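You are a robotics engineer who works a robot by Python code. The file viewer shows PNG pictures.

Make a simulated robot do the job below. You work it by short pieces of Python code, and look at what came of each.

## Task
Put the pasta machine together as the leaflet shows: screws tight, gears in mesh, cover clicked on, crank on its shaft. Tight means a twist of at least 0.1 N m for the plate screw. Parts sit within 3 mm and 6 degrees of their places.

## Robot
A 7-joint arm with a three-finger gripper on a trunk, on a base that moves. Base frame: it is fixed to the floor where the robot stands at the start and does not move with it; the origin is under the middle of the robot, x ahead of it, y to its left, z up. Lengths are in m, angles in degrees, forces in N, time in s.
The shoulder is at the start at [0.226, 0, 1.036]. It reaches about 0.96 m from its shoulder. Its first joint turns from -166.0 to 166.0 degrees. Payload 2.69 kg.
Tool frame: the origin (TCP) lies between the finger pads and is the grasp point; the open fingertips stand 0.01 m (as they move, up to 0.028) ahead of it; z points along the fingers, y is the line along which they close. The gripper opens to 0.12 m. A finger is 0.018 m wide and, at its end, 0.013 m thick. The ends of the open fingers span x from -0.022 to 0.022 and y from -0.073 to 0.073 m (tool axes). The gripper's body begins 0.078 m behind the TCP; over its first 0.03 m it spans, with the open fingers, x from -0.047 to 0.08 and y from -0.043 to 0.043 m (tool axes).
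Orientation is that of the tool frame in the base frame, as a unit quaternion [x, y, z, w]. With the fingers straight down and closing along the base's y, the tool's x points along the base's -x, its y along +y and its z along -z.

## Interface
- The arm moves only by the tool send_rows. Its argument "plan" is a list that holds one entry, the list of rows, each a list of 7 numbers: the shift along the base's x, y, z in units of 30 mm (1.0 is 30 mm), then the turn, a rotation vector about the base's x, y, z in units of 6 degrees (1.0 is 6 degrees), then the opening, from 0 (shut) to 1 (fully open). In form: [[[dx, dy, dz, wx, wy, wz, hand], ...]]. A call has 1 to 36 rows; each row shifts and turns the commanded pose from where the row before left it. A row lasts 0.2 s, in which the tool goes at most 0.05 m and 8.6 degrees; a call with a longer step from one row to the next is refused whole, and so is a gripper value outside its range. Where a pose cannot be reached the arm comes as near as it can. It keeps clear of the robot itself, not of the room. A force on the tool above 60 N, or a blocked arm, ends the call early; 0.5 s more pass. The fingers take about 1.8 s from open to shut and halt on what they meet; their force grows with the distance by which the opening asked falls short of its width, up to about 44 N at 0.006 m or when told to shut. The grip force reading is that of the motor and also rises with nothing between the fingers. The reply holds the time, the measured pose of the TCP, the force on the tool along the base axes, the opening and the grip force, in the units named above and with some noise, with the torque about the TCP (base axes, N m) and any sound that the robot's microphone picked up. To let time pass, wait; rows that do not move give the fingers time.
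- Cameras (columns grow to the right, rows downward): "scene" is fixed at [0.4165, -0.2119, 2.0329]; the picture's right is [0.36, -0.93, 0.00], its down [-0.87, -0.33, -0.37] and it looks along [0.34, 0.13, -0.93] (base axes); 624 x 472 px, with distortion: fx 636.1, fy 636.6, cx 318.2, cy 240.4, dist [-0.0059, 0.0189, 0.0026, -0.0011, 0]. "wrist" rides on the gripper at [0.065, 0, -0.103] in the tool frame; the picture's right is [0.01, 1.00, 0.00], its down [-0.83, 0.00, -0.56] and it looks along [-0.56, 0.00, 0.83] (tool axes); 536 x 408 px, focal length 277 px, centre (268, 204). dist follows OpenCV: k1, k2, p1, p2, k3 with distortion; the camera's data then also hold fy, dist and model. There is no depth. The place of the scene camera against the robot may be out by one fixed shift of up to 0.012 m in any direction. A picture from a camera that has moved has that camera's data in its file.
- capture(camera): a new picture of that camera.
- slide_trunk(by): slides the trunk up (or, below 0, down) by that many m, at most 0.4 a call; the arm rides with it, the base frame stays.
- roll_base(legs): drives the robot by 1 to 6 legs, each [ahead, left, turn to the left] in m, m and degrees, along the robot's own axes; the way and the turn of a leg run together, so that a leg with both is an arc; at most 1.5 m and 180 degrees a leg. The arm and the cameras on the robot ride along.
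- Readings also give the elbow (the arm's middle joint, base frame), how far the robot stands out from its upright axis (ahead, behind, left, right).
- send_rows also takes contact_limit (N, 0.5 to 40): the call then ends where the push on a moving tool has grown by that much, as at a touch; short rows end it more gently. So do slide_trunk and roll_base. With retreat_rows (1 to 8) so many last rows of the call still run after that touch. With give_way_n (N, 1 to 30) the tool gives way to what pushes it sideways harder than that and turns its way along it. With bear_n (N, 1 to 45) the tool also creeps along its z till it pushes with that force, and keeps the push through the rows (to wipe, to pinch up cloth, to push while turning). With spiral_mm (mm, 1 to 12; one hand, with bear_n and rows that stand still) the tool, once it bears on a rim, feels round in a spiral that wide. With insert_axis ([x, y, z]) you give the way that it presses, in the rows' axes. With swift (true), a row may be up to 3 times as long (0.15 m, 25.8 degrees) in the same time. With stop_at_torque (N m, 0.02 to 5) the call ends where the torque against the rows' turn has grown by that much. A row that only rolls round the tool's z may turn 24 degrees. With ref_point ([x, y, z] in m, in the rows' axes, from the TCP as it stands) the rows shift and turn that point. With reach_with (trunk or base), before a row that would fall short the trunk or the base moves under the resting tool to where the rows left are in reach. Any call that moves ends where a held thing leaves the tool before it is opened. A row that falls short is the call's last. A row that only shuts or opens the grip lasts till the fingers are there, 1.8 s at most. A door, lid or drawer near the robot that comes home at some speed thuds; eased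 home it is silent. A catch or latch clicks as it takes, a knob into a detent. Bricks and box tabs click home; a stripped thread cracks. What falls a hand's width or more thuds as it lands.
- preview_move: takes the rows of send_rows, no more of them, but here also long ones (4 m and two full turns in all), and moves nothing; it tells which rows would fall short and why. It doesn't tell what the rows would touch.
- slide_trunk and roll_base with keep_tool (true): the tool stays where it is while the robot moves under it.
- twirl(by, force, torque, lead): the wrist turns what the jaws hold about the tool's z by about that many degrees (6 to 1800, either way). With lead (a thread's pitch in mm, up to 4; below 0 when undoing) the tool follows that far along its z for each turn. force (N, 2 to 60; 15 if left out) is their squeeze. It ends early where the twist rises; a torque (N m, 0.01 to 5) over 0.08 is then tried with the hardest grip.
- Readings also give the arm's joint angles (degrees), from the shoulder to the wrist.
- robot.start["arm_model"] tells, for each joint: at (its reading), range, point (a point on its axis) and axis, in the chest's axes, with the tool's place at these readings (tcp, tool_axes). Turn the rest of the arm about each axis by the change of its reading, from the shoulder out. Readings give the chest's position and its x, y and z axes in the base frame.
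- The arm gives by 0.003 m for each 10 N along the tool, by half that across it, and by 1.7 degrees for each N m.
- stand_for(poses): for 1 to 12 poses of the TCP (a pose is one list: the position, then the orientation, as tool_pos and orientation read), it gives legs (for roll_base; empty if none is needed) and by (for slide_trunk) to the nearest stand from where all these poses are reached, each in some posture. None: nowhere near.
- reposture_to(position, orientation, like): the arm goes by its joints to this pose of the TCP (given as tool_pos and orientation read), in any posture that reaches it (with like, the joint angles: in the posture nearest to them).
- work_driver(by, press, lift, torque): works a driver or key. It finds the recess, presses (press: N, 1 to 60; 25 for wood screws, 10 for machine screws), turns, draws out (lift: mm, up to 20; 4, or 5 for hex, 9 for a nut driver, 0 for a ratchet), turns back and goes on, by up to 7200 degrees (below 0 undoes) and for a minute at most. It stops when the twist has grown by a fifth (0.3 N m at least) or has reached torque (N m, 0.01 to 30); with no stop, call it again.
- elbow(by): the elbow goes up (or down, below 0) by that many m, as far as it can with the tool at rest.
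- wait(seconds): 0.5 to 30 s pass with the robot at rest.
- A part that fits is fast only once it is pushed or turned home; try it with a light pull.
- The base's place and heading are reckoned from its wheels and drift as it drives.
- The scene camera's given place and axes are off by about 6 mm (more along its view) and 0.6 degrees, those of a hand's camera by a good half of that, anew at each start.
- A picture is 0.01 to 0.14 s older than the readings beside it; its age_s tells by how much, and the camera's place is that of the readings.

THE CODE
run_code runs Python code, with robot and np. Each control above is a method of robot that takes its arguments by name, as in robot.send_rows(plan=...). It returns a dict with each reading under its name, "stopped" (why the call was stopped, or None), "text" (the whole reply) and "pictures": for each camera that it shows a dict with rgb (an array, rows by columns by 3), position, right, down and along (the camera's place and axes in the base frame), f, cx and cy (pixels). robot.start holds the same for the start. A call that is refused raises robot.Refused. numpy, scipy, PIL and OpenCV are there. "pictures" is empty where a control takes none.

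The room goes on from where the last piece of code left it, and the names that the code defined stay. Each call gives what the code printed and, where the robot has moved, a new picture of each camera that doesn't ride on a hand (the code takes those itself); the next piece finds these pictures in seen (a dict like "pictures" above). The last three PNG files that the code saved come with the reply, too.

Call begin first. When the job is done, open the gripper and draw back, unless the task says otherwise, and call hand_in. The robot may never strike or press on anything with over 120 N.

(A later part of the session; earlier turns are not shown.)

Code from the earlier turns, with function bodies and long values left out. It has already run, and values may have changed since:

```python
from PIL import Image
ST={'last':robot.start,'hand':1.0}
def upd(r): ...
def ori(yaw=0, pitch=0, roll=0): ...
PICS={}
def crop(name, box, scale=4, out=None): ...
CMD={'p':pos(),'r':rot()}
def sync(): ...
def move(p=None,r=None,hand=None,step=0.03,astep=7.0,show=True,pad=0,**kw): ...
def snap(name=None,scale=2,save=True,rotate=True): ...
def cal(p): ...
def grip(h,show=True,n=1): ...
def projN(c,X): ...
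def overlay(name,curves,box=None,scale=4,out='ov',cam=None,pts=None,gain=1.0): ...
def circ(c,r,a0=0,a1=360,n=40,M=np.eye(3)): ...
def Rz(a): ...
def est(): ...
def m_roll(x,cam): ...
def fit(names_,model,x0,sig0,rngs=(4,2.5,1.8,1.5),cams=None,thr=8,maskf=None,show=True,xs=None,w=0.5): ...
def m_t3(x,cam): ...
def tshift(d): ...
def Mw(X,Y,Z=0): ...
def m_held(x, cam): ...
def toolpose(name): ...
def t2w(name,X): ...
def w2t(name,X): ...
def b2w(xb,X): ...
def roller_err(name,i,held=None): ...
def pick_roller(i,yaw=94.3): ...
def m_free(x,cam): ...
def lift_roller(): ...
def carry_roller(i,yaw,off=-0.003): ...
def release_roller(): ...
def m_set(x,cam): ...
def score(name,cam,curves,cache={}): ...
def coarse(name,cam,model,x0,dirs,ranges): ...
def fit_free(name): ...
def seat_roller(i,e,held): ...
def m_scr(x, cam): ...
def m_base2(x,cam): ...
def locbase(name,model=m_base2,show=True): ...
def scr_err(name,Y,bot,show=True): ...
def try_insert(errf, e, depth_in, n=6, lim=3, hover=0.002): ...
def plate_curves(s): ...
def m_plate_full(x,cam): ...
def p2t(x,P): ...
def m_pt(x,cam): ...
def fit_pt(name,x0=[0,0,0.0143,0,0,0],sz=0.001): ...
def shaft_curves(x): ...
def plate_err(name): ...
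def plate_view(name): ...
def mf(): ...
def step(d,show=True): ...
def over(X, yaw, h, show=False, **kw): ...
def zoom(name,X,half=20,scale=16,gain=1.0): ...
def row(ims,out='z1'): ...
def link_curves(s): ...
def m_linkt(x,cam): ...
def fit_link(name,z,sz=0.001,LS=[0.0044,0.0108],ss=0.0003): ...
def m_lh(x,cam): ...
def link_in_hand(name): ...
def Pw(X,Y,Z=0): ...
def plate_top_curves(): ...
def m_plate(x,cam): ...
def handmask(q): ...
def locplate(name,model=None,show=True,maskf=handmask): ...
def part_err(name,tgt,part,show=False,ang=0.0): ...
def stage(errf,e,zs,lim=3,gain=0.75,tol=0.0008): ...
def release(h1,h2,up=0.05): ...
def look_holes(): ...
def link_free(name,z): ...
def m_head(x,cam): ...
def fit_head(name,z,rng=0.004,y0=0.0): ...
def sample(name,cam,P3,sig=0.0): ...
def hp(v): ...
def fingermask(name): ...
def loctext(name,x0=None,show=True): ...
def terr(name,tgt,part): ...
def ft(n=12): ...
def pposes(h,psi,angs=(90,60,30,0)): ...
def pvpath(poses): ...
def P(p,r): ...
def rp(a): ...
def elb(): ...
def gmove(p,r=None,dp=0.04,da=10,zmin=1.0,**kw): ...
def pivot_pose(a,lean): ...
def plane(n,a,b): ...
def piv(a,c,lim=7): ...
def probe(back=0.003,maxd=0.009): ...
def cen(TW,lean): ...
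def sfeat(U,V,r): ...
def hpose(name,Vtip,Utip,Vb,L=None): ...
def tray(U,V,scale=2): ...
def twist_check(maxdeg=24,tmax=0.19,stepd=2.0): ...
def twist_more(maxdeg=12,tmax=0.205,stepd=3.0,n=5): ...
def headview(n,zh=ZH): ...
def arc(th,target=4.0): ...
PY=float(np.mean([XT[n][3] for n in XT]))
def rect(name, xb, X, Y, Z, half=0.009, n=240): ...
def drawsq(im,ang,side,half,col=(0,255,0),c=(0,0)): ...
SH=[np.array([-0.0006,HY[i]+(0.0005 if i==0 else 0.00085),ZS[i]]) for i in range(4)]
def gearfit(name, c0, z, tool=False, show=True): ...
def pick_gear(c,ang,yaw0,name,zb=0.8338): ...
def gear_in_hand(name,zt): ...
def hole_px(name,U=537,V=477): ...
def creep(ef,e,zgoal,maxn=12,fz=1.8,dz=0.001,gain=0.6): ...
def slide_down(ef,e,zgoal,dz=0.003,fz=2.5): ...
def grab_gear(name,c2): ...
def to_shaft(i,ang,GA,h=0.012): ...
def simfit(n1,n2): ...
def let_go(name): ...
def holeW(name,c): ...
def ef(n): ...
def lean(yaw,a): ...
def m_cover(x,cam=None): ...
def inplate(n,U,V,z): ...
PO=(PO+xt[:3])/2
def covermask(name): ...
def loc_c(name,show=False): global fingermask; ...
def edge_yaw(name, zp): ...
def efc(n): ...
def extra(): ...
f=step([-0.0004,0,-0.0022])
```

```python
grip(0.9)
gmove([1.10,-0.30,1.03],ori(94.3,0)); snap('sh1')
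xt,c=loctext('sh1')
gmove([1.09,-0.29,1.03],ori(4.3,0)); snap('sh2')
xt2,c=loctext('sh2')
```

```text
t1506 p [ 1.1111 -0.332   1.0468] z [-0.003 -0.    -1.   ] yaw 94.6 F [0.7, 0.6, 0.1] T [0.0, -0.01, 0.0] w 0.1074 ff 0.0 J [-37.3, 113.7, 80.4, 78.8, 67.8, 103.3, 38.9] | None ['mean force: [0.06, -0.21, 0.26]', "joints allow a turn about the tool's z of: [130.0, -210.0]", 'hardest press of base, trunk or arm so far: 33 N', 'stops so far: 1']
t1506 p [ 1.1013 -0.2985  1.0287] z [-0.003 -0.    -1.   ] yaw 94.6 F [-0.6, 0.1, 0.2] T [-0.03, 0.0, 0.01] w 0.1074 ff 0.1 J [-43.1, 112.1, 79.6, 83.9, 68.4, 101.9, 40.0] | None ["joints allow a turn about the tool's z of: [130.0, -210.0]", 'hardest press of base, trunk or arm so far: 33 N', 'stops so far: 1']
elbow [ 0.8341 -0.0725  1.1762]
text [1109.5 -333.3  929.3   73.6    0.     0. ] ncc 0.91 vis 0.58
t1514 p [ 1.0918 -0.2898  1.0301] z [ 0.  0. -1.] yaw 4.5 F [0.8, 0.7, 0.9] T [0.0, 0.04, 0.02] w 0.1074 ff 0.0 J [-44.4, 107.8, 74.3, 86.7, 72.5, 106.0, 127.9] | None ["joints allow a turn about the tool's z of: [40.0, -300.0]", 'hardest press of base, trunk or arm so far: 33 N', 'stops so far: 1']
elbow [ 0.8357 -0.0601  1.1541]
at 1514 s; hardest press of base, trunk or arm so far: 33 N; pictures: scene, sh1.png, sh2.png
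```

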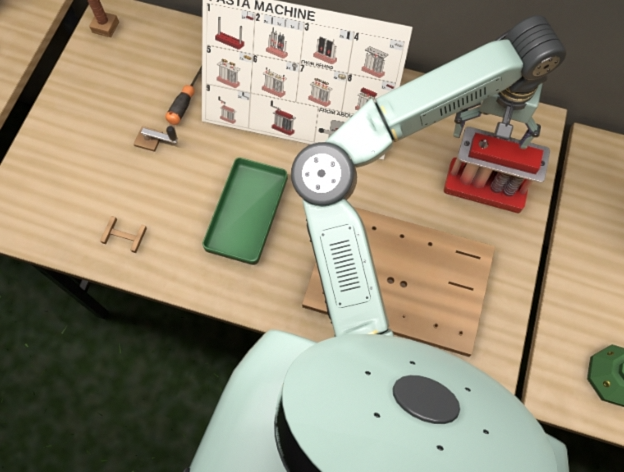

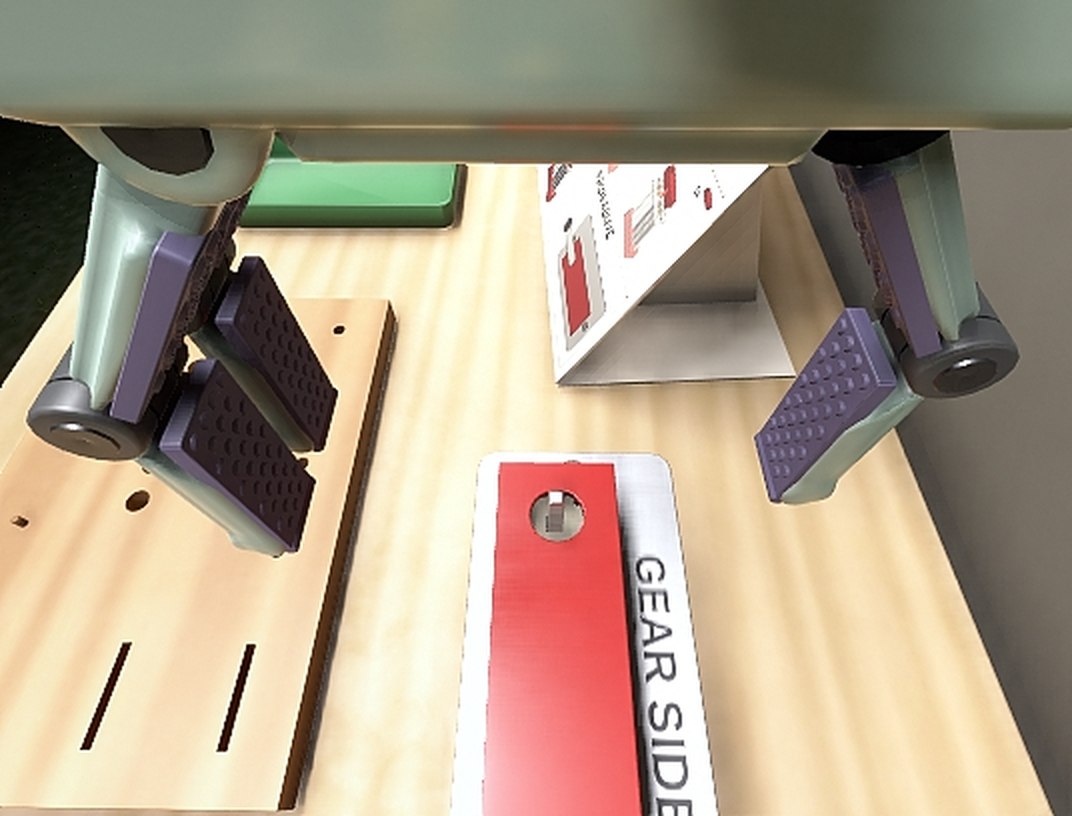

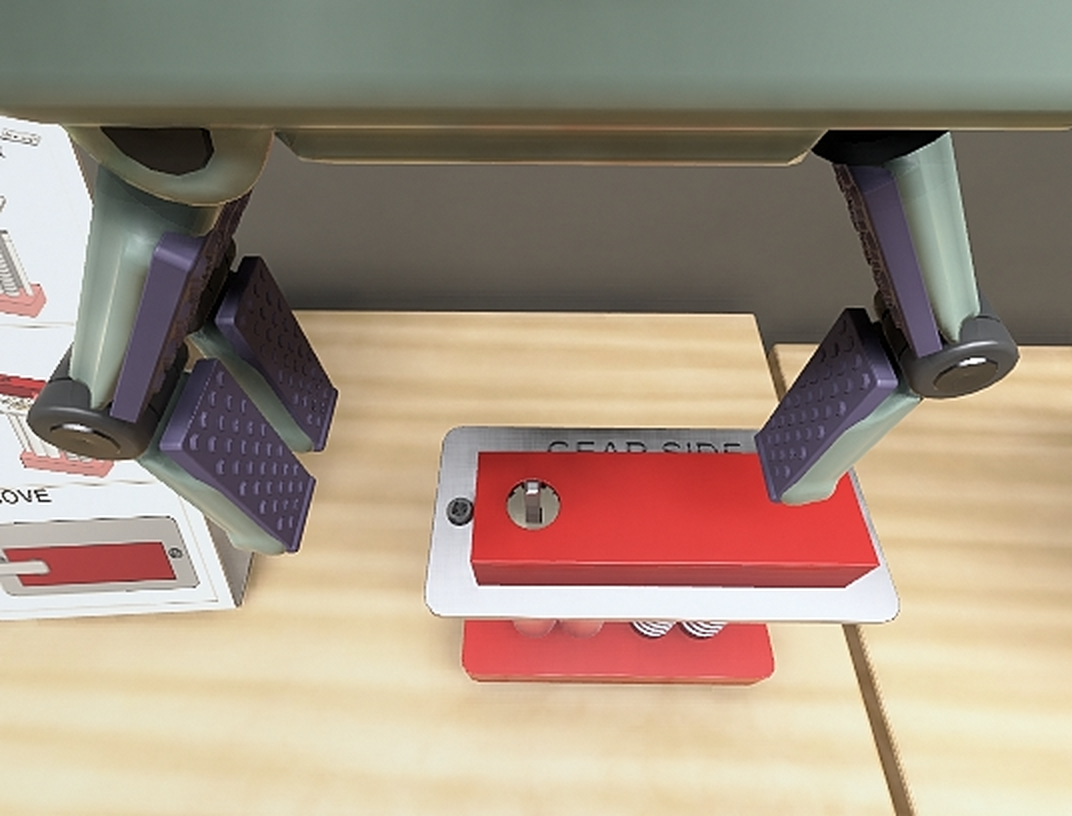

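```python
xb=np.r_[PO,PY,0,0]
ims=[]
for nm in ['sh1','sh2']:
    a=rect(nm,xt if nm=='sh1' else xb,SH[0][0],SH[0][1],0.039,half=0.014,n=420); a=drawsq(a,0,0.0052,0.014); 
    b=rect(nm,xt if nm=='sh1' else xb,SH[0][0],SH[0][1],0.024,half=0.028,n=420); b=drawsq(b,0,0.0185,0.028)
    ims.append(np.hstack([a,b]))
Image.fromarray(np.vstack(ims)).save('r.png')
crop('sh2',(200,200,460,350),scale=4)
```

```text
at 1514 s; hardest press of base, trunk or arm so far: 33 N; pictures: r.png, sh2c.png
```

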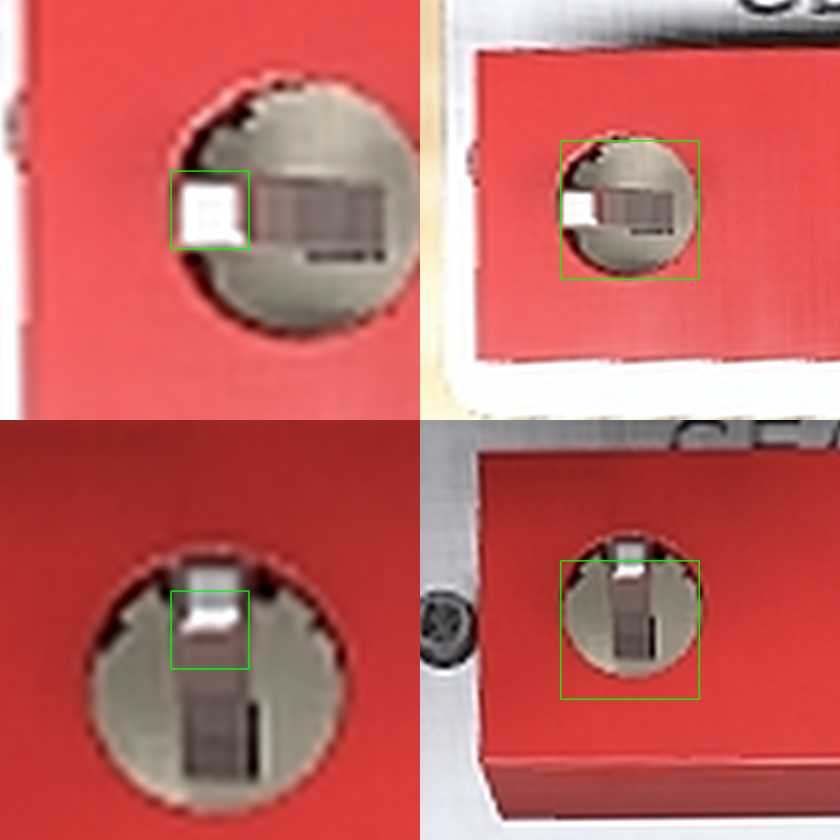

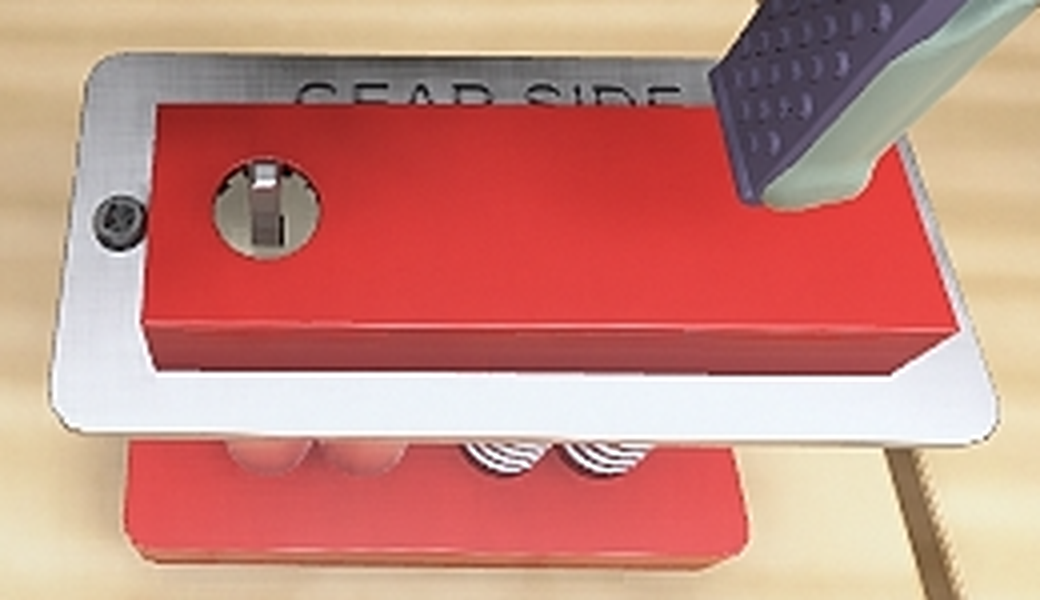

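```python
gmove([1.06,-0.29,1.10],ori(60,0))
gmove([1.00,-0.29,1.10],ori(170,0),da=20)
gmove([1.00,-0.29,1.10],ori(270,0),da=20)
print(ST['last']['text'])
```

```text
t1519 p [ 1.0605 -0.2907  1.0994] z [ 0.003  0.002 -1.   ] yaw 60.3 F [-0.9, -0.6, 0.2] T [-0.01, -0.04, 0.0] w 0.1074 ff 0.0 J [-47.7, 118.5, 73.7, 85.6, 61.8, 106.5, 73.3] | None ["joints allow a turn about the tool's z of: [100.0, -240.0]", 'hardest press of base, trunk or arm so far: 33 N', 'stops so far: 1']
elbow [ 0.8032 -0.0661  1.2155]
t1525 p [ 1.0026 -0.2908  1.0982] z [ 0.002 -0.    -1.   ] yaw 170.1 F [0.8, -0.1, -0.7] T [-0.01, 0.0, 0.02] w 0.1074 ff 0.1 J [-55.3, 117.6, 67.3, 98.0, 58.3, 105.8, -43.3] | None ["joints allow a turn about the tool's z of: [220.0, -130.0]", 'hardest press of base, trunk or arm so far: 33 N', 'stops so far: 1']
elbow [ 0.7684 -0.0336  1.2187]
t1530 p [ 1.0023 -0.291   1.0993] z [ 0.001  0.001 -1.   ] yaw -89.7 F [-0.2, 0.8, 0.9] T [-0.02, 0.0, 0.0] w 0.1074 ff 0.1 J [-56.2, 119.6, 68.6, 98.0, 56.8, 104.3, -142.3] | None ["joints allow a turn about the tool's z of: [320.0, -30.0]", 'hardest press of base, trunk or arm so far: 33 N', 'stops so far: 1']
elbow [ 0.7647 -0.0375  1.2282]
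time_s: 1530.5
tool_pos: [1.0023, -0.291, 1.0993]
orientation: [0.705, 0.709, 0.001, 0.0]
force: [-0.2, 0.8, 0.9]
torque: [-0.02, 0.0, 0.0]
grip_width: 0.1074
finger_force: 0.1
joint angles: [-56.2, 119.6, 68.6, 98.0, 56.8, 104.3, -142.3]
elbow: [0.7647, -0.0375, 1.2282]
joints allow a turn about the tool's z of: [320.0, -30.0]
trunk travel left (down, up): [-0.614, -0.001]
robot x, y, heading: [0.34, -0.2696, -0.4]
stands out: [0.736, 0.306, 0.31, 0.306]
chest position: [0.4664, -0.2719, 1.0382]
chest axes: [[1.0, -0.0058, 0.0], [0.0058, 1.0, 0.0], [0.0, 0.0, 1.0]]
hardest press of base, trunk or arm so far: 33 N
stops so far: 1
at 1531 s; hardest press of base, trunk or arm so far: 33 N; pictures: scene
```

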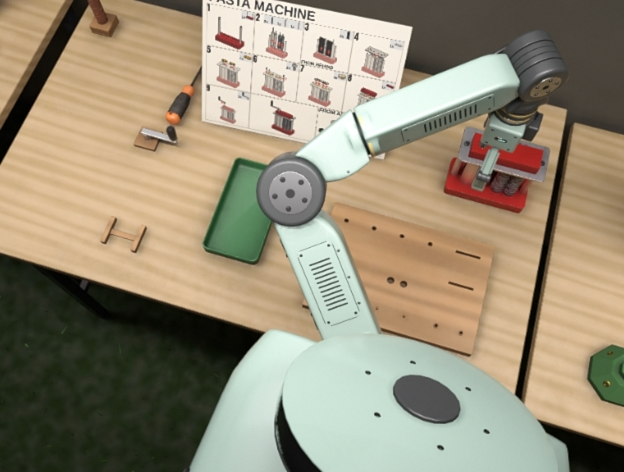

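```python
r=upd(robot.roll_base(legs=[[-0.07,0,0],[0,0.65,0]])); sync(); print(r['text'])
snap('k0')
```

```text
time_s: 1536.3
tool_pos: [0.9277, 0.3585, 1.0991]
orientation: [0.702, 0.712, 0.002, 0.0]
force: [-0.5, -0.2, 0.3]
torque: [0.0, 0.01, 0.02]
grip_width: 0.1074
finger_force: 0.1
joint angles: [-56.2, 119.6, 68.5, 97.9, 56.8, 104.3, -142.1]
elbow: [0.6888, 0.6087, 1.2281]
trunk travel left (down, up): [-0.615, -0.002]
robot x, y, heading: [0.2655, 0.372, 0.3]
stands out: [0.736, 0.306, 0.31, 0.306]
chest position: [0.393, 0.3712, 1.0374]
chest axes: [[1.0, 0.0063, 0.0], [-0.0063, 1.0, -0.0003], [0.0, 0.0003, 1.0]]
hardest press of base, trunk or arm so far: 33 N
stops so far: 1
at 1536 s; hardest press of base, trunk or arm so far: 33 N; pictures: scene, k0.png
```

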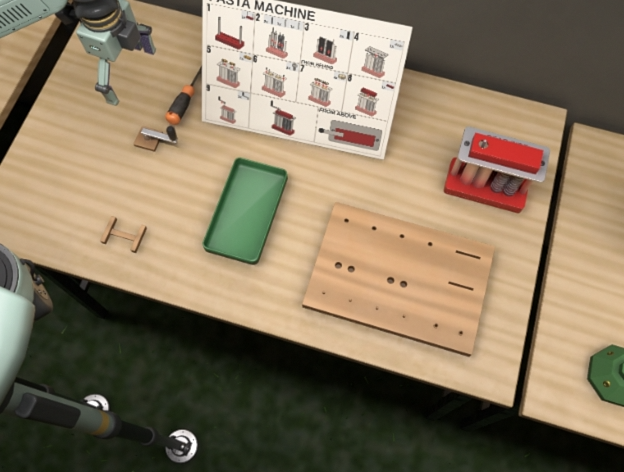

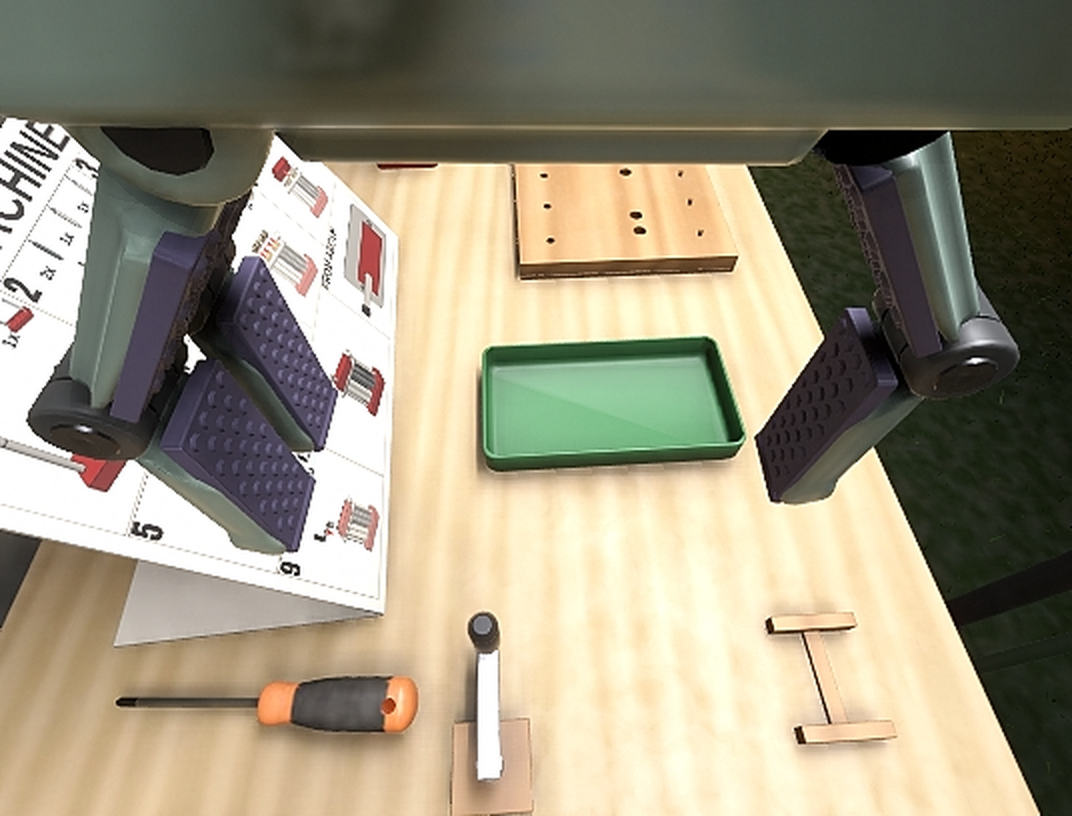

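```python
gmove([0.955,0.43,0.97],ori(274,0)); snap('k1')
gmove([0.955,0.43,0.905],ori(274,0)); snap('k2')
```

```text
t1540 p [0.9545 0.4275 0.9723] z [ 0.  0. -1.] yaw -86.1 F [0.0, -0.4, 0.5] T [-0.04, -0.01, 0.03] w 0.1074 ff 0.0 J [-62.7, 108.9, 78.9, 104.9, 68.8, 95.3, -138.6] | None ["joints allow a turn about the tool's z of: [310.0, -40.0]", 'hardest press of base, trunk or arm so far: 33 N', 'stops so far: 1']
elbow [0.676  0.6561 1.1574]
t1542 p [0.9555 0.4301 0.9044] z [-0.     0.003 -1.   ] yaw -86.1 F [0.4, 0.3, 0.4] T [0.02, 0.01, -0.01] w 0.1074 ff 0.2 J [-63.0, 104.8, 85.2, 108.8, 74.6, 89.7, -139.9] | None ["joints allow a turn about the tool's z of: [310.0, -40.0]", 'hardest press of base, trunk or arm so far: 33 N', 'stops so far: 1']
elbow [0.6816 0.6668 1.1299]
at 1542 s; hardest press of base, trunk or arm so far: 33 N; pictures: scene, k1.png, k2.png
```

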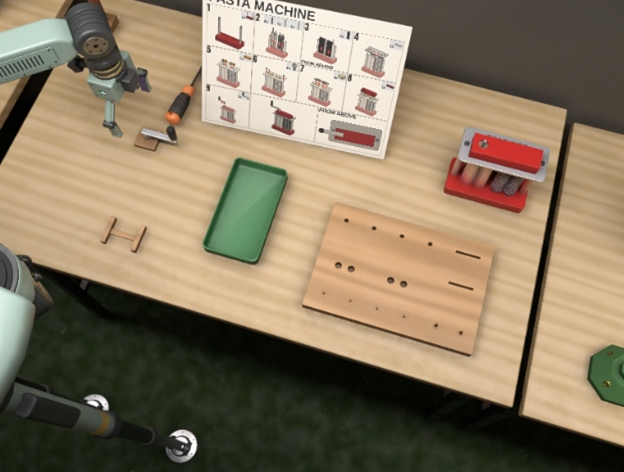

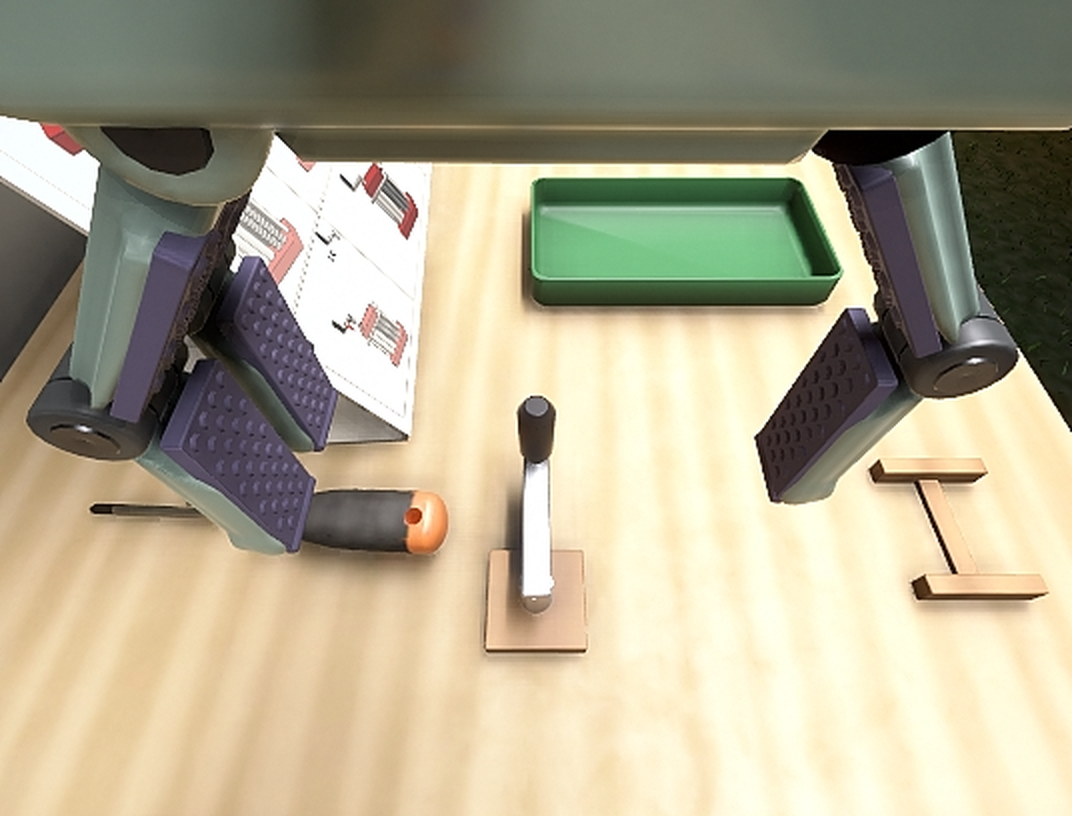

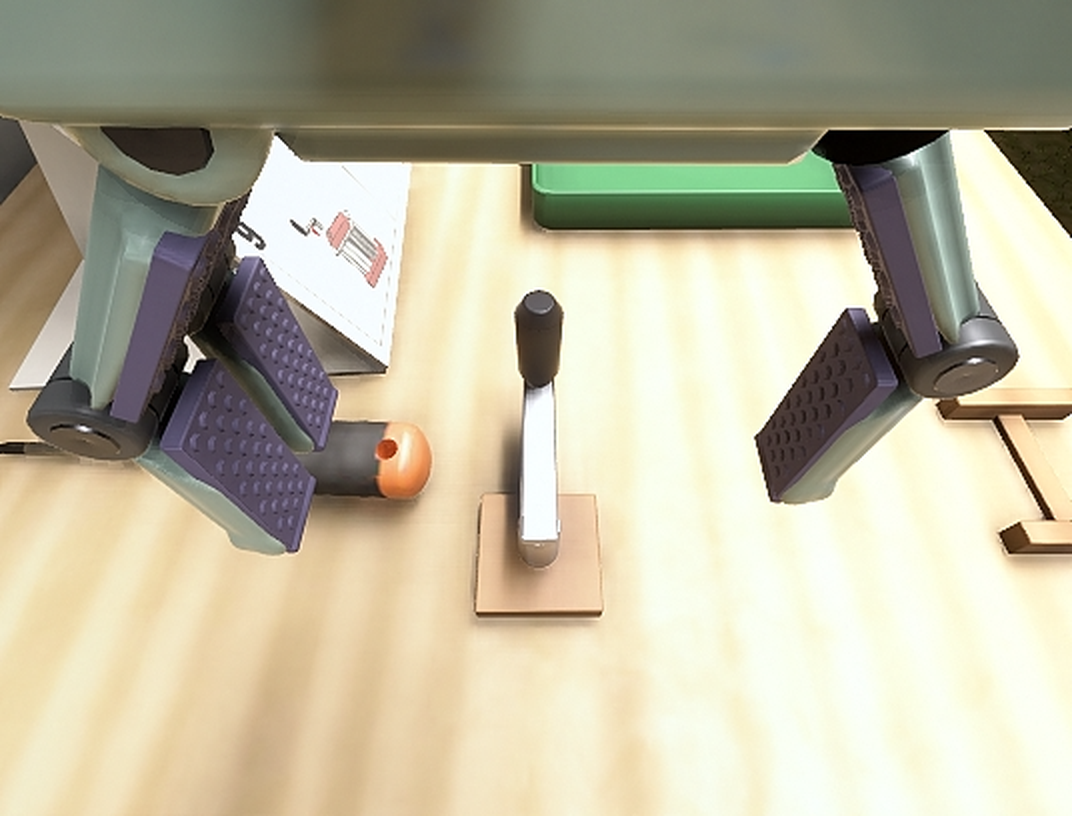

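```python
gmove([0.952,0.49,0.905],ori(274,0)); gmove([0.952,0.48,0.84],ori(274,0)); snap('k3')
gmove([0.952,0.48,0.93],ori(274,0))
gmove([0.88,0.44,0.95],ori(184,0),da=20)
gmove([0.87,0.39,0.95],ori(94,0),da=20)
gmove([0.87,0.385,0.95],ori(4,0),da=20)
gmove([0.885,0.38,0.85],ori(4,0)); snap('k4')
```

```text
t1544 p [0.9525 0.4892 0.9057] z [ 0.  0. -1.] yaw -86.1 F [0.0, 0.8, 0.2] T [-0.01, 0.01, 0.01] w 0.1074 ff 0.0 J [-69.2, 104.1, 85.2, 107.0, 75.2, 90.3, -132.0] | None ["joints allow a turn about the tool's z of: [300.0, -40.0]", 'hardest press of base, trunk or arm so far: 33 N', 'stops so far: 1']
elbow [0.6494 0.6835 1.129 ]
t1545 p [0.9531 0.4786 0.8404] z [-0.     0.003 -1.   ] yaw -86.1 F [-0.1, -0.1, 0.3] T [-0.01, 0.04, 0.0] w 0.1074 ff 0.0 J [-67.9, 99.8, 91.0, 109.4, 81.1, 85.9, -134.7] | None ["joints allow a turn about the tool's z of: [300.0, -40.0]", 'hardest press of base, trunk or arm so far: 33 N', 'stops so far: 1']
elbow [0.6575 0.6853 1.0965]
t1548 p [0.9528 0.4801 0.9345] z [-0.     0.003 -1.   ] yaw -86.1 F [-0.4, -0.2, 0.9] T [0.02, -0.02, -0.01] w 0.1074 ff 0.0 J [-68.4, 106.6, 82.5, 106.0, 72.1, 92.4, -132.7] | None ["joints allow a turn about the tool's z of: [300.0, -40.0]", 'hardest press of base, trunk or arm so far: 33 N', 'stops so far: 1']
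elbow [0.652  0.678  1.1426]
t1553 p [0.8807 0.4383 0.9508] z [ 0.002  0.    -1.   ] yaw -176.1 F [0.2, 0.3, -0.5] T [0.01, 0.0, -0.01] w 0.1074 ff 0.2 J [-71.8, 101.5, 72.4, 120.2, 71.2, 98.9, -55.1] | None ["joints allow a turn about the tool's z of: [230.0, -100.0]", 'hardest press of base, trunk or arm so far: 33 N', 'stops so far: 1']
elbow [0.6343 0.6943 1.1212]
t1558 p [0.8691 0.3879 0.9508] z [ 0.001 -0.001 -1.   ] yaw 93.8 F [0.0, -0.7, -0.2] T [0.03, 0.04, 0.01] w 0.1074 ff 0.0 J [-66.2, 101.4, 71.4, 123.2, 70.1, 98.6, 26.2] | None ["joints allow a turn about the tool's z of: [150.0, -110.0]", 'hardest press of base, trunk or arm so far: 33 N', 'stops so far: 1']
elbow [0.6644 0.6786 1.1167]
t1563 p [0.8702 0.3847 0.9521] z [ 0.    -0.004 -1.   ] yaw 3.9 F [0.6, 0.2, 0.4] T [-0.05, 0.03, 0.0] w 0.1074 ff 0.0 J [-66.1, 103.3, 72.3, 123.0, 69.0, 96.9, 116.2] | None ["joints allow a turn about the tool's z of: [60.0, -100.0]", 'hardest press of base, trunk or arm so far: 33 N', 'stops so far: 1']
elbow [0.664  0.6744 1.1291]
t1565 p [0.8823 0.3801 0.8492] z [-0.002 -0.006 -1.   ] yaw 4.2 F [0.2, -0.1, -0.3] T [0.0, -0.01, -0.07] w 0.1074 ff 0.0 J [-64.5, 96.5, 85.6, 125.4, 81.9, 89.7, 115.2] | None ["joints allow a turn about the tool's z of: [50.0, -290.0]", 'hardest press of base, trunk or arm so far: 33 N', 'stops so far: 1']
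elbow [0.6775 0.6795 1.0811]
at 1565 s; hardest press of base, trunk or arm so far: 33 N; pictures: scene, k3.png, k4.png
```

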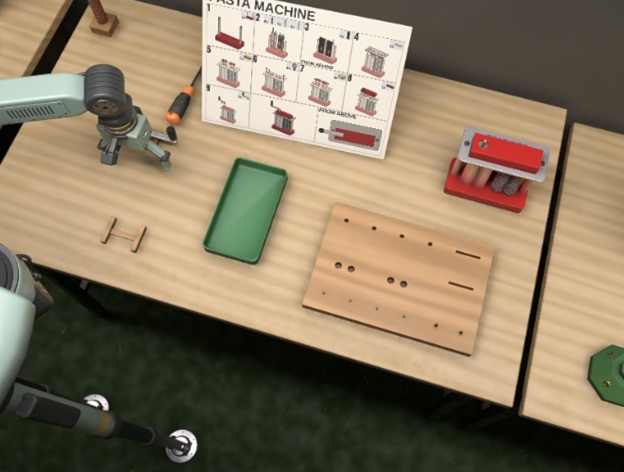

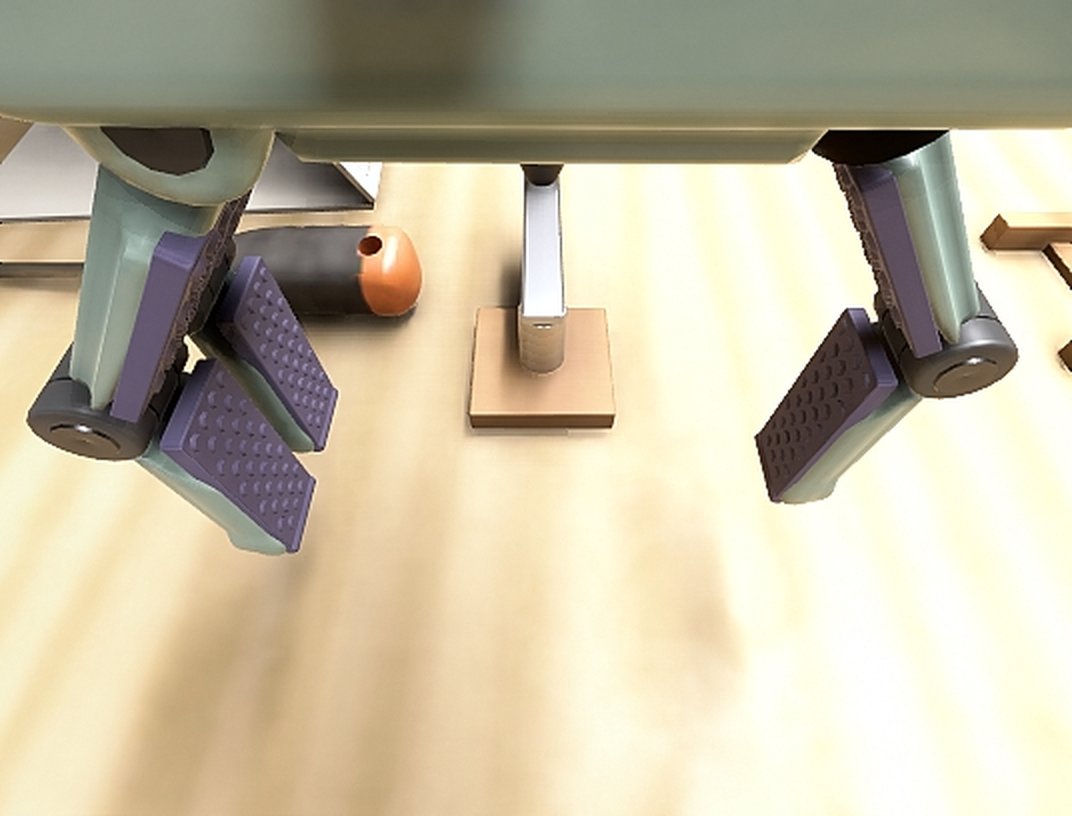

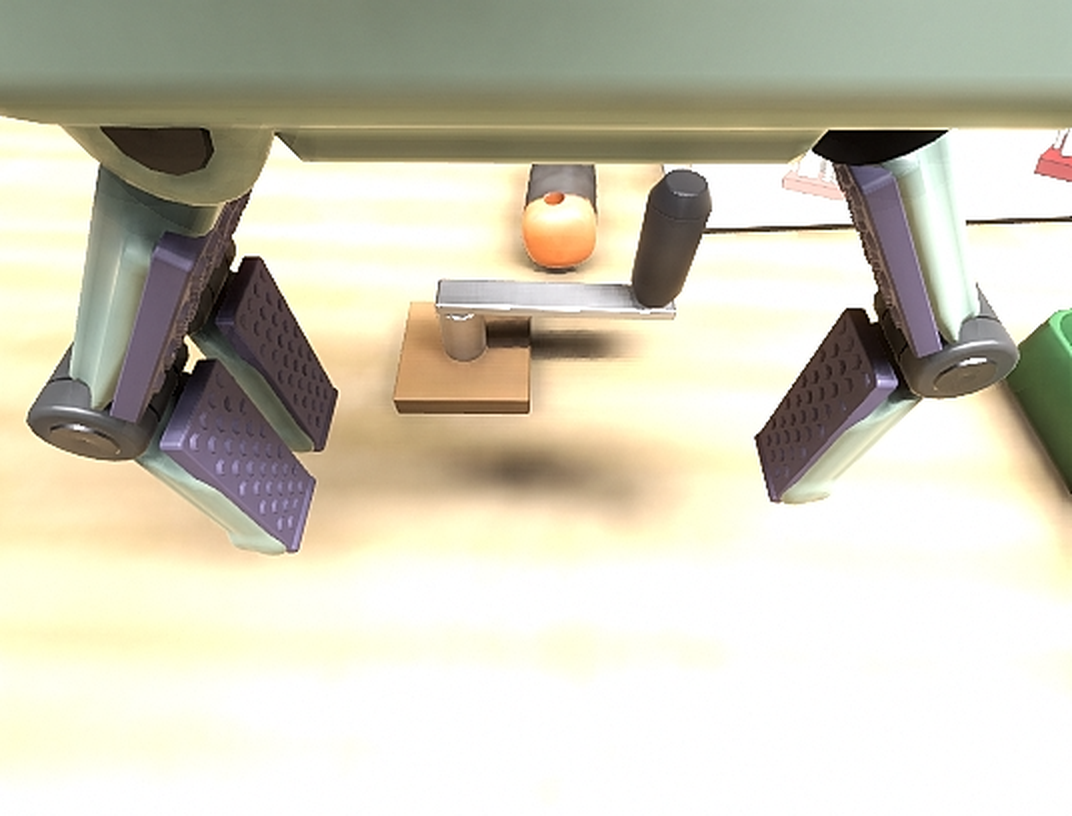

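```python
crop('k4',(185,75,365,215),scale=6)
crop('k3',(225,75,320,225),scale=6)
crop('k2',(225,140,320,315),scale=6)
```

```text
at 1565 s; hardest press of base, trunk or arm so far: 33 N; pictures: k4c.png, k3c.png, k2c.png
```

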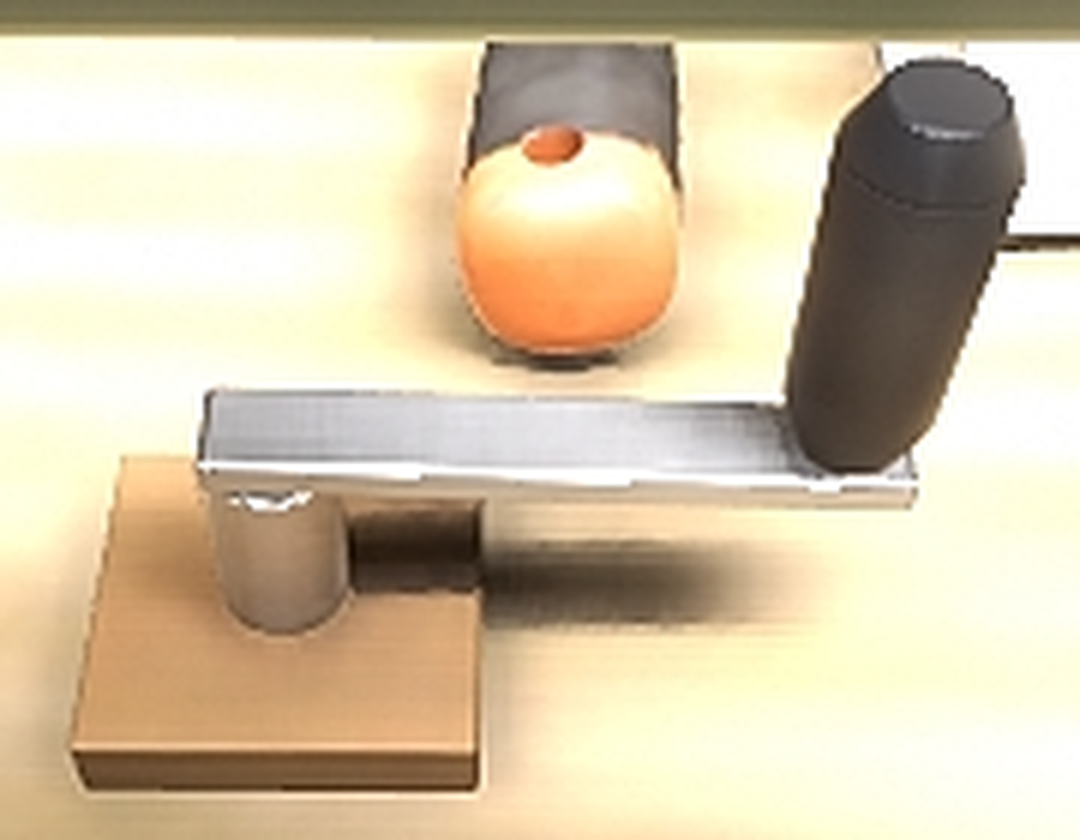

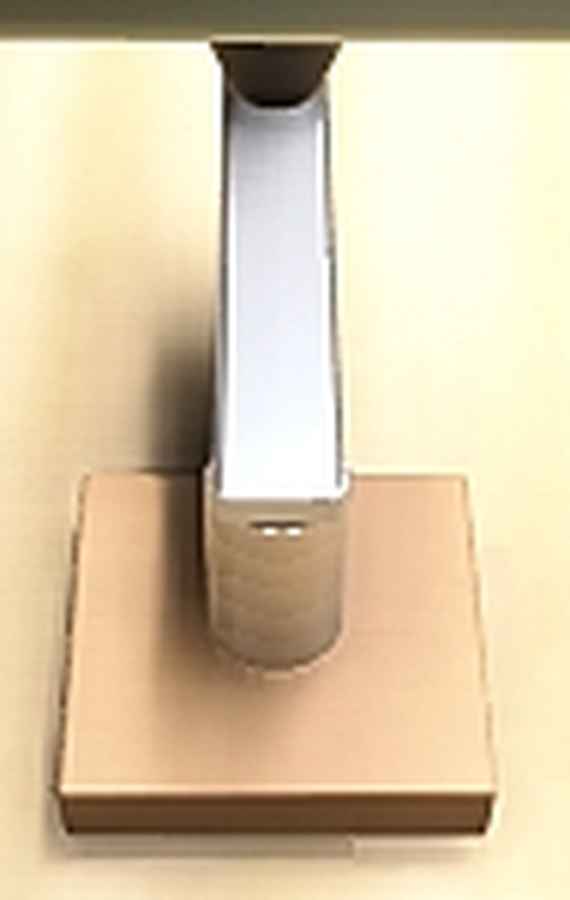

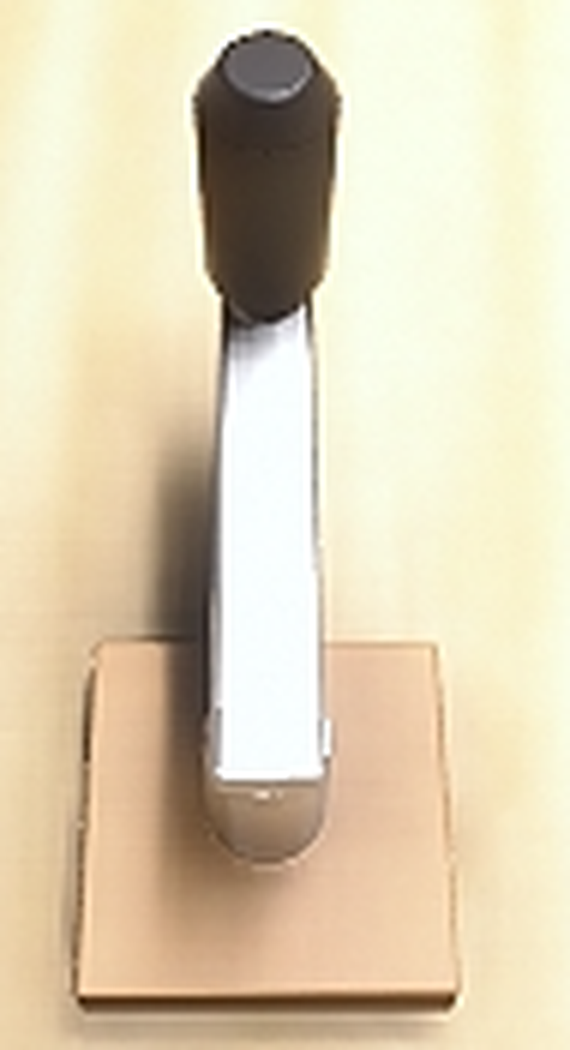

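```python
from scipy.optimize import least_squares
# frame: origin hub bottom; X = machine X (away), Y = machine Y (left); arm points to -Y
def kpts(q):
    a,tb,w,s,e,h,L,Hh,r,ta=q
    return dict(bNL=[-a,a,0],bNR=[-a,-a,0],bFL=[a,a,0],bFR=[a,-a,0],bNLb=[-a,a,-tb],bNRb=[-a,-a,-tb],bFLb=[a,a,-tb],
      aNL=[-w,s,h],aFL=[w,s,h],aNR=[-w,-e,h],aNRb=[-w,-e,h-ta],top=[0,-L,Hh],hN=[-r,0,0],hL=[0,r,0])
OB=[('k4',(185,75),dict(bNL=(73,748),bNR=(479,750),bFL=(121,458),bNLb=(85,788),bNRb=(477,789),aNL=(200,464),aFL=(213,390),aNR=(917,481),aNRb=(912,503),top=(950,98),hN=(277,633))),
    ('k3',(225,75),dict(bFL=(60,792),bNL=(496,793),bFR=(84,474),bNR=(467,476),bFLb=(68,832),bNLb=(487,833),aFL=(217,497),aNL=(343,498),hL=(277,671))),
    ('k2',(225,140),dict(bFL=(78,995),bNL=(457,996),bFR=(97,645),bNR=(437,645),aFL=(215,779),aNL=(322,779),top=(267,67),hL=(267,864)))]
def kres(x):
    P_=kpts(x[4:14]); out=[]
    for i,(nm,o,d) in enumerate(OB):
        c=cal(PICS[nm]); off=x[14+3*i:17+3*i]
        for k,uv in d.items():
            X=x[:3]+off+Rz(x[3])@np.array(P_[k]); out+=list((projN(c,X)[0]-(np.array(uv)/6+o))/0.4)
        out+=list(off/0.0012)
    return np.array(out)
x0=np.r_[0.957,0.41,0.791,0.07, 0.024,0.01,0.006,0.007,0.075,0.03,0.07,0.07,0.007,0.004,np.zeros(9)]
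s=least_squares(kres,x0,x_scale=0.001); KX=s.x
print((s.x[:4]*1000).round(1)); print(dict(zip('a,tb,w,s,e,h,L,Hh,r,ta'.split(','),(s.x[4:14]*1000).round(1)))); print((s.x[14:]*1000).round(1), np.sqrt(np.mean(s.fun**2)))
```

```text
[956.5 414.1 786.6  74.4]
{'a': np.float64(24.5), 'tb': np.float64(8.6), 'w': np.float64(6.5), 's': np.float64(6.5), 'e': np.float64(74.4), 'h': np.float64(28.9), 'L': np.float64(68.8), 'Hh': np.float64(72.2), 'r': np.float64(7.2), 'ta': np.float64(4.2)}
[ 0.4 -0.4  0.  -0.1  0.2  0.  -0.3  0.2 -0.1] 0.7356271915255144
at 1565 s; hardest press of base, trunk or arm so far: 33 N; pictures: none, as the robot has not moved
```

```python
gmove([0.88,0.385,0.95],ori(4,0))
gmove([0.88,0.39,0.95],ori(94,0),da=20)
gmove([0.89,0.41,0.95],ori(184,0),da=20)
gmove([0.93,0.41,0.95],ori(274.26,0),da=20)
grip(0.3)
KG=KX[:3]+Rz(KX[3])@np.array([0,-0.031,0])
gmove([KG[0],KG[1],0.905],ori(274.26,0)); move(pad=2); snap('k5')
def kcurves(xb,q=KX[4:14]):
    a,tb,w,s,e,h,L,Hh,r,ta=q; M=Rz(xb[3]); o=xb[:3]
    W=lambda A:np.array(A)@M.T+o
    return [W([[-w,s,h],[w,s,h],[w,-e,h],[-w,-e,h],[-w,s,h]]),W(circ([0,0,0],r,0,180)),W(circ([0,-L,Hh],0.0055)),W([[-a,a,0],[a,a,0],[a,-a,0],[-a,-a,0],[-a,a,0]])]
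overlay('k5',kcurves(KX),box=(200,170,340,390),scale=4)
```

```text
t1568 p [0.8783 0.3834 0.9492] z [ 0.    -0.004 -1.   ] yaw 4.2 F [-0.4, 0.1, -0.2] T [0.0, 0.0, 0.0] w 0.1074 ff 0.1 J [-65.4, 102.9, 73.1, 121.8, 69.9, 96.9, 116.8] | None ["joints allow a turn about the tool's z of: [60.0, -110.0]", 'hardest press of base, trunk or arm so far: 33 N', 'stops so far: 1']
elbow [0.67   0.6731 1.1305]
t1572 p [0.8793 0.3881 0.95  ] z [ 0.001  0.001 -1.   ] yaw 94.2 F [0.5, 0.0, -1.0] T [0.04, -0.01, 0.01] w 0.1074 ff 0.0 J [-67.4, 110.0, 76.7, 121.3, 66.1, 90.5, 29.9] | None ["joints allow a turn about the tool's z of: [150.0, -70.0]", 'hardest press of base, trunk or arm so far: 33 N', 'stops so far: 1']
elbow [0.6513 0.6685 1.1686]
t1578 p [0.8908 0.4074 0.9509] z [-0.006  0.004 -1.   ] yaw -176.0 F [-0.6, 0.0, -1.2] T [0.03, -0.05, 0.02] w 0.1074 ff 0.0 J [-68.6, 109.0, 77.1, 118.9, 67.0, 91.9, -56.5] | None ["joints allow a turn about the tool's z of: [230.0, -70.0]", 'hardest press of base, trunk or arm so far: 33 N', 'stops so far: 1']
elbow [0.6493 0.6716 1.1599]
t1583 p [0.9317 0.4086 0.9523] z [-0.006 -0.    -1.   ] yaw -85.6 F [0.0, -0.8, -0.4] T [0.01, 0.01, -0.01] w 0.1074 ff 0.0 J [-63.6, 108.8, 79.9, 111.2, 68.7, 92.4, -143.7] | None ["joints allow a turn about the tool's z of: [320.0, -30.0]", 'hardest press of base, trunk or arm so far: 33 N', 'stops so far: 1']
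elbow [0.6718 0.6598 1.16  ]
t1584 p [0.9317 0.4087 0.9523] z [-0.006 -0.    -1.   ] yaw -85.6 F [0.5, -0.3, -0.5] T [0.03, 0.01, 0.03] w 0.0364 ff 0.1 J [-63.6, 108.9, 79.9, 111.2, 68.6, 92.3, -143.7] | None ['mean force: [0.08, 0.02, -0.2]', "joints allow a turn about the tool's z of: [320.0, -30.0]", 'hardest press of base, trunk or arm so far: 33 N', 'stops so far: 1']
t1585 p [0.9596 0.3818 0.9066] z [-0.007  0.001 -1.   ] yaw -85.5 F [0.2, -0.8, 0.4] T [0.02, 0.0, 0.0] w 0.0364 ff 0.0 J [-56.8, 106.4, 86.4, 108.0, 73.1, 88.6, -145.6] | None ["joints allow a turn about the tool's z of: [320.0, -30.0]", 'hardest press of base, trunk or arm so far: 33 N', 'stops so far: 1']
elbow [0.7066 0.6403 1.1426]
t1586 p [0.9596 0.3818 0.9062] z [-0.004  0.001 -1.   ] yaw -85.7 F [-0.6, 0.6, -0.3] T [0.0, 0.02, 0.01] w 0.0364 ff 0.2 J [-56.9, 106.4, 86.4, 108.2, 73.2, 88.4, -145.6] | None ['mean force: [0.13, 0.16, 0.06]', "joints allow a turn about the tool's z of: [320.0, -30.0]", 'hardest press of base, trunk or arm so far: 33 N', 'stops so far: 1']
at 1586 s; hardest press of base, trunk or arm so far: 33 N; pictures: scene, k5.png, ov.png
```

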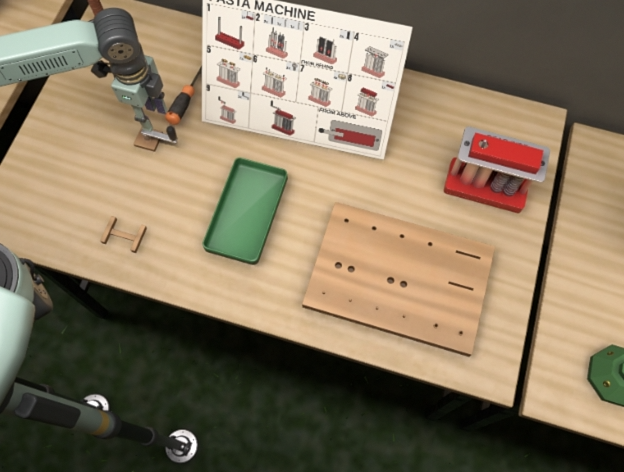

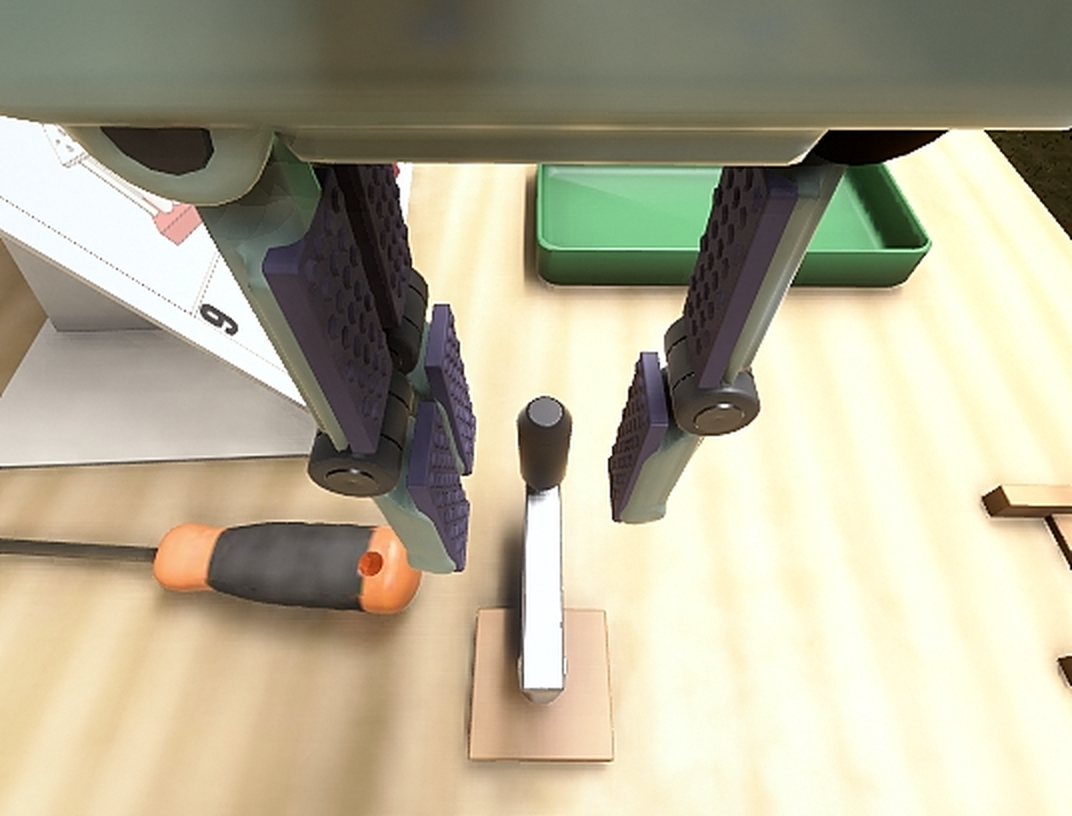

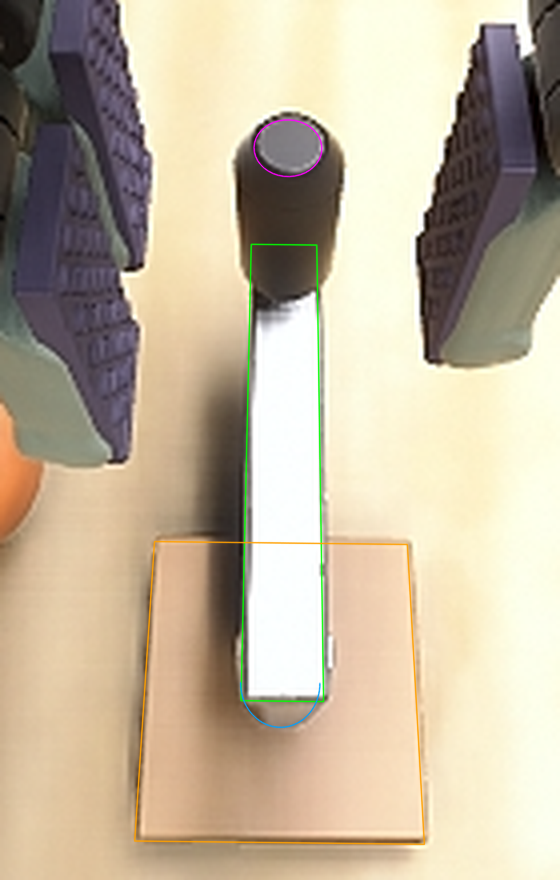

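```python
grip(0.25)
move([KG[0],KG[1],0.855],step=0.01,pad=2); snap('k6')
print('hub in tool',w2t('k6',KX[:3])*1000,'grip pt',w2t('k6',KG+[0,0,0.027])*1000)
overlay('k6',kcurves(KX),box=(190,130,350,390),scale=4)
```

```text
t1586 p [0.9596 0.3818 0.9062] z [-0.004  0.001 -1.   ] yaw -85.7 F [0.9, 0.5, 0.7] T [-0.01, 0.01, 0.02] w 0.0308 ff 0.3 J [-56.9, 106.4, 86.4, 108.2, 73.2, 88.4, -145.6] | None ['mean force: [0.3, 0.2, 0.17]', "joints allow a turn about the tool's z of: [320.0, -30.0]", 'hardest press of base, trunk or arm so far: 33 N', 'stops so far: 1']
t1588 p [0.9599 0.3808 0.8554] z [-0.006  0.003 -1.   ] yaw -85.7 F [0.4, -0.4, 0.6] T [-0.07, 0.0, -0.01] w 0.0308 ff 0.0 J [-56.4, 102.9, 90.7, 109.9, 77.9, 85.2, -146.9] | None ['mean force: [0.19, 0.08, 0.08]', "joints allow a turn about the tool's z of: [320.0, -30.0]", 'hardest press of base, trunk or arm so far: 33 N', 'stops so far: 1']
hub in tool [33.7166 -1.4555 69.3404] grip pt [ 2.7857 -1.6403 42.2618]
at 1588 s; hardest press of base, trunk or arm so far: 33 N; pictures: scene, k6.png, ov.png
```

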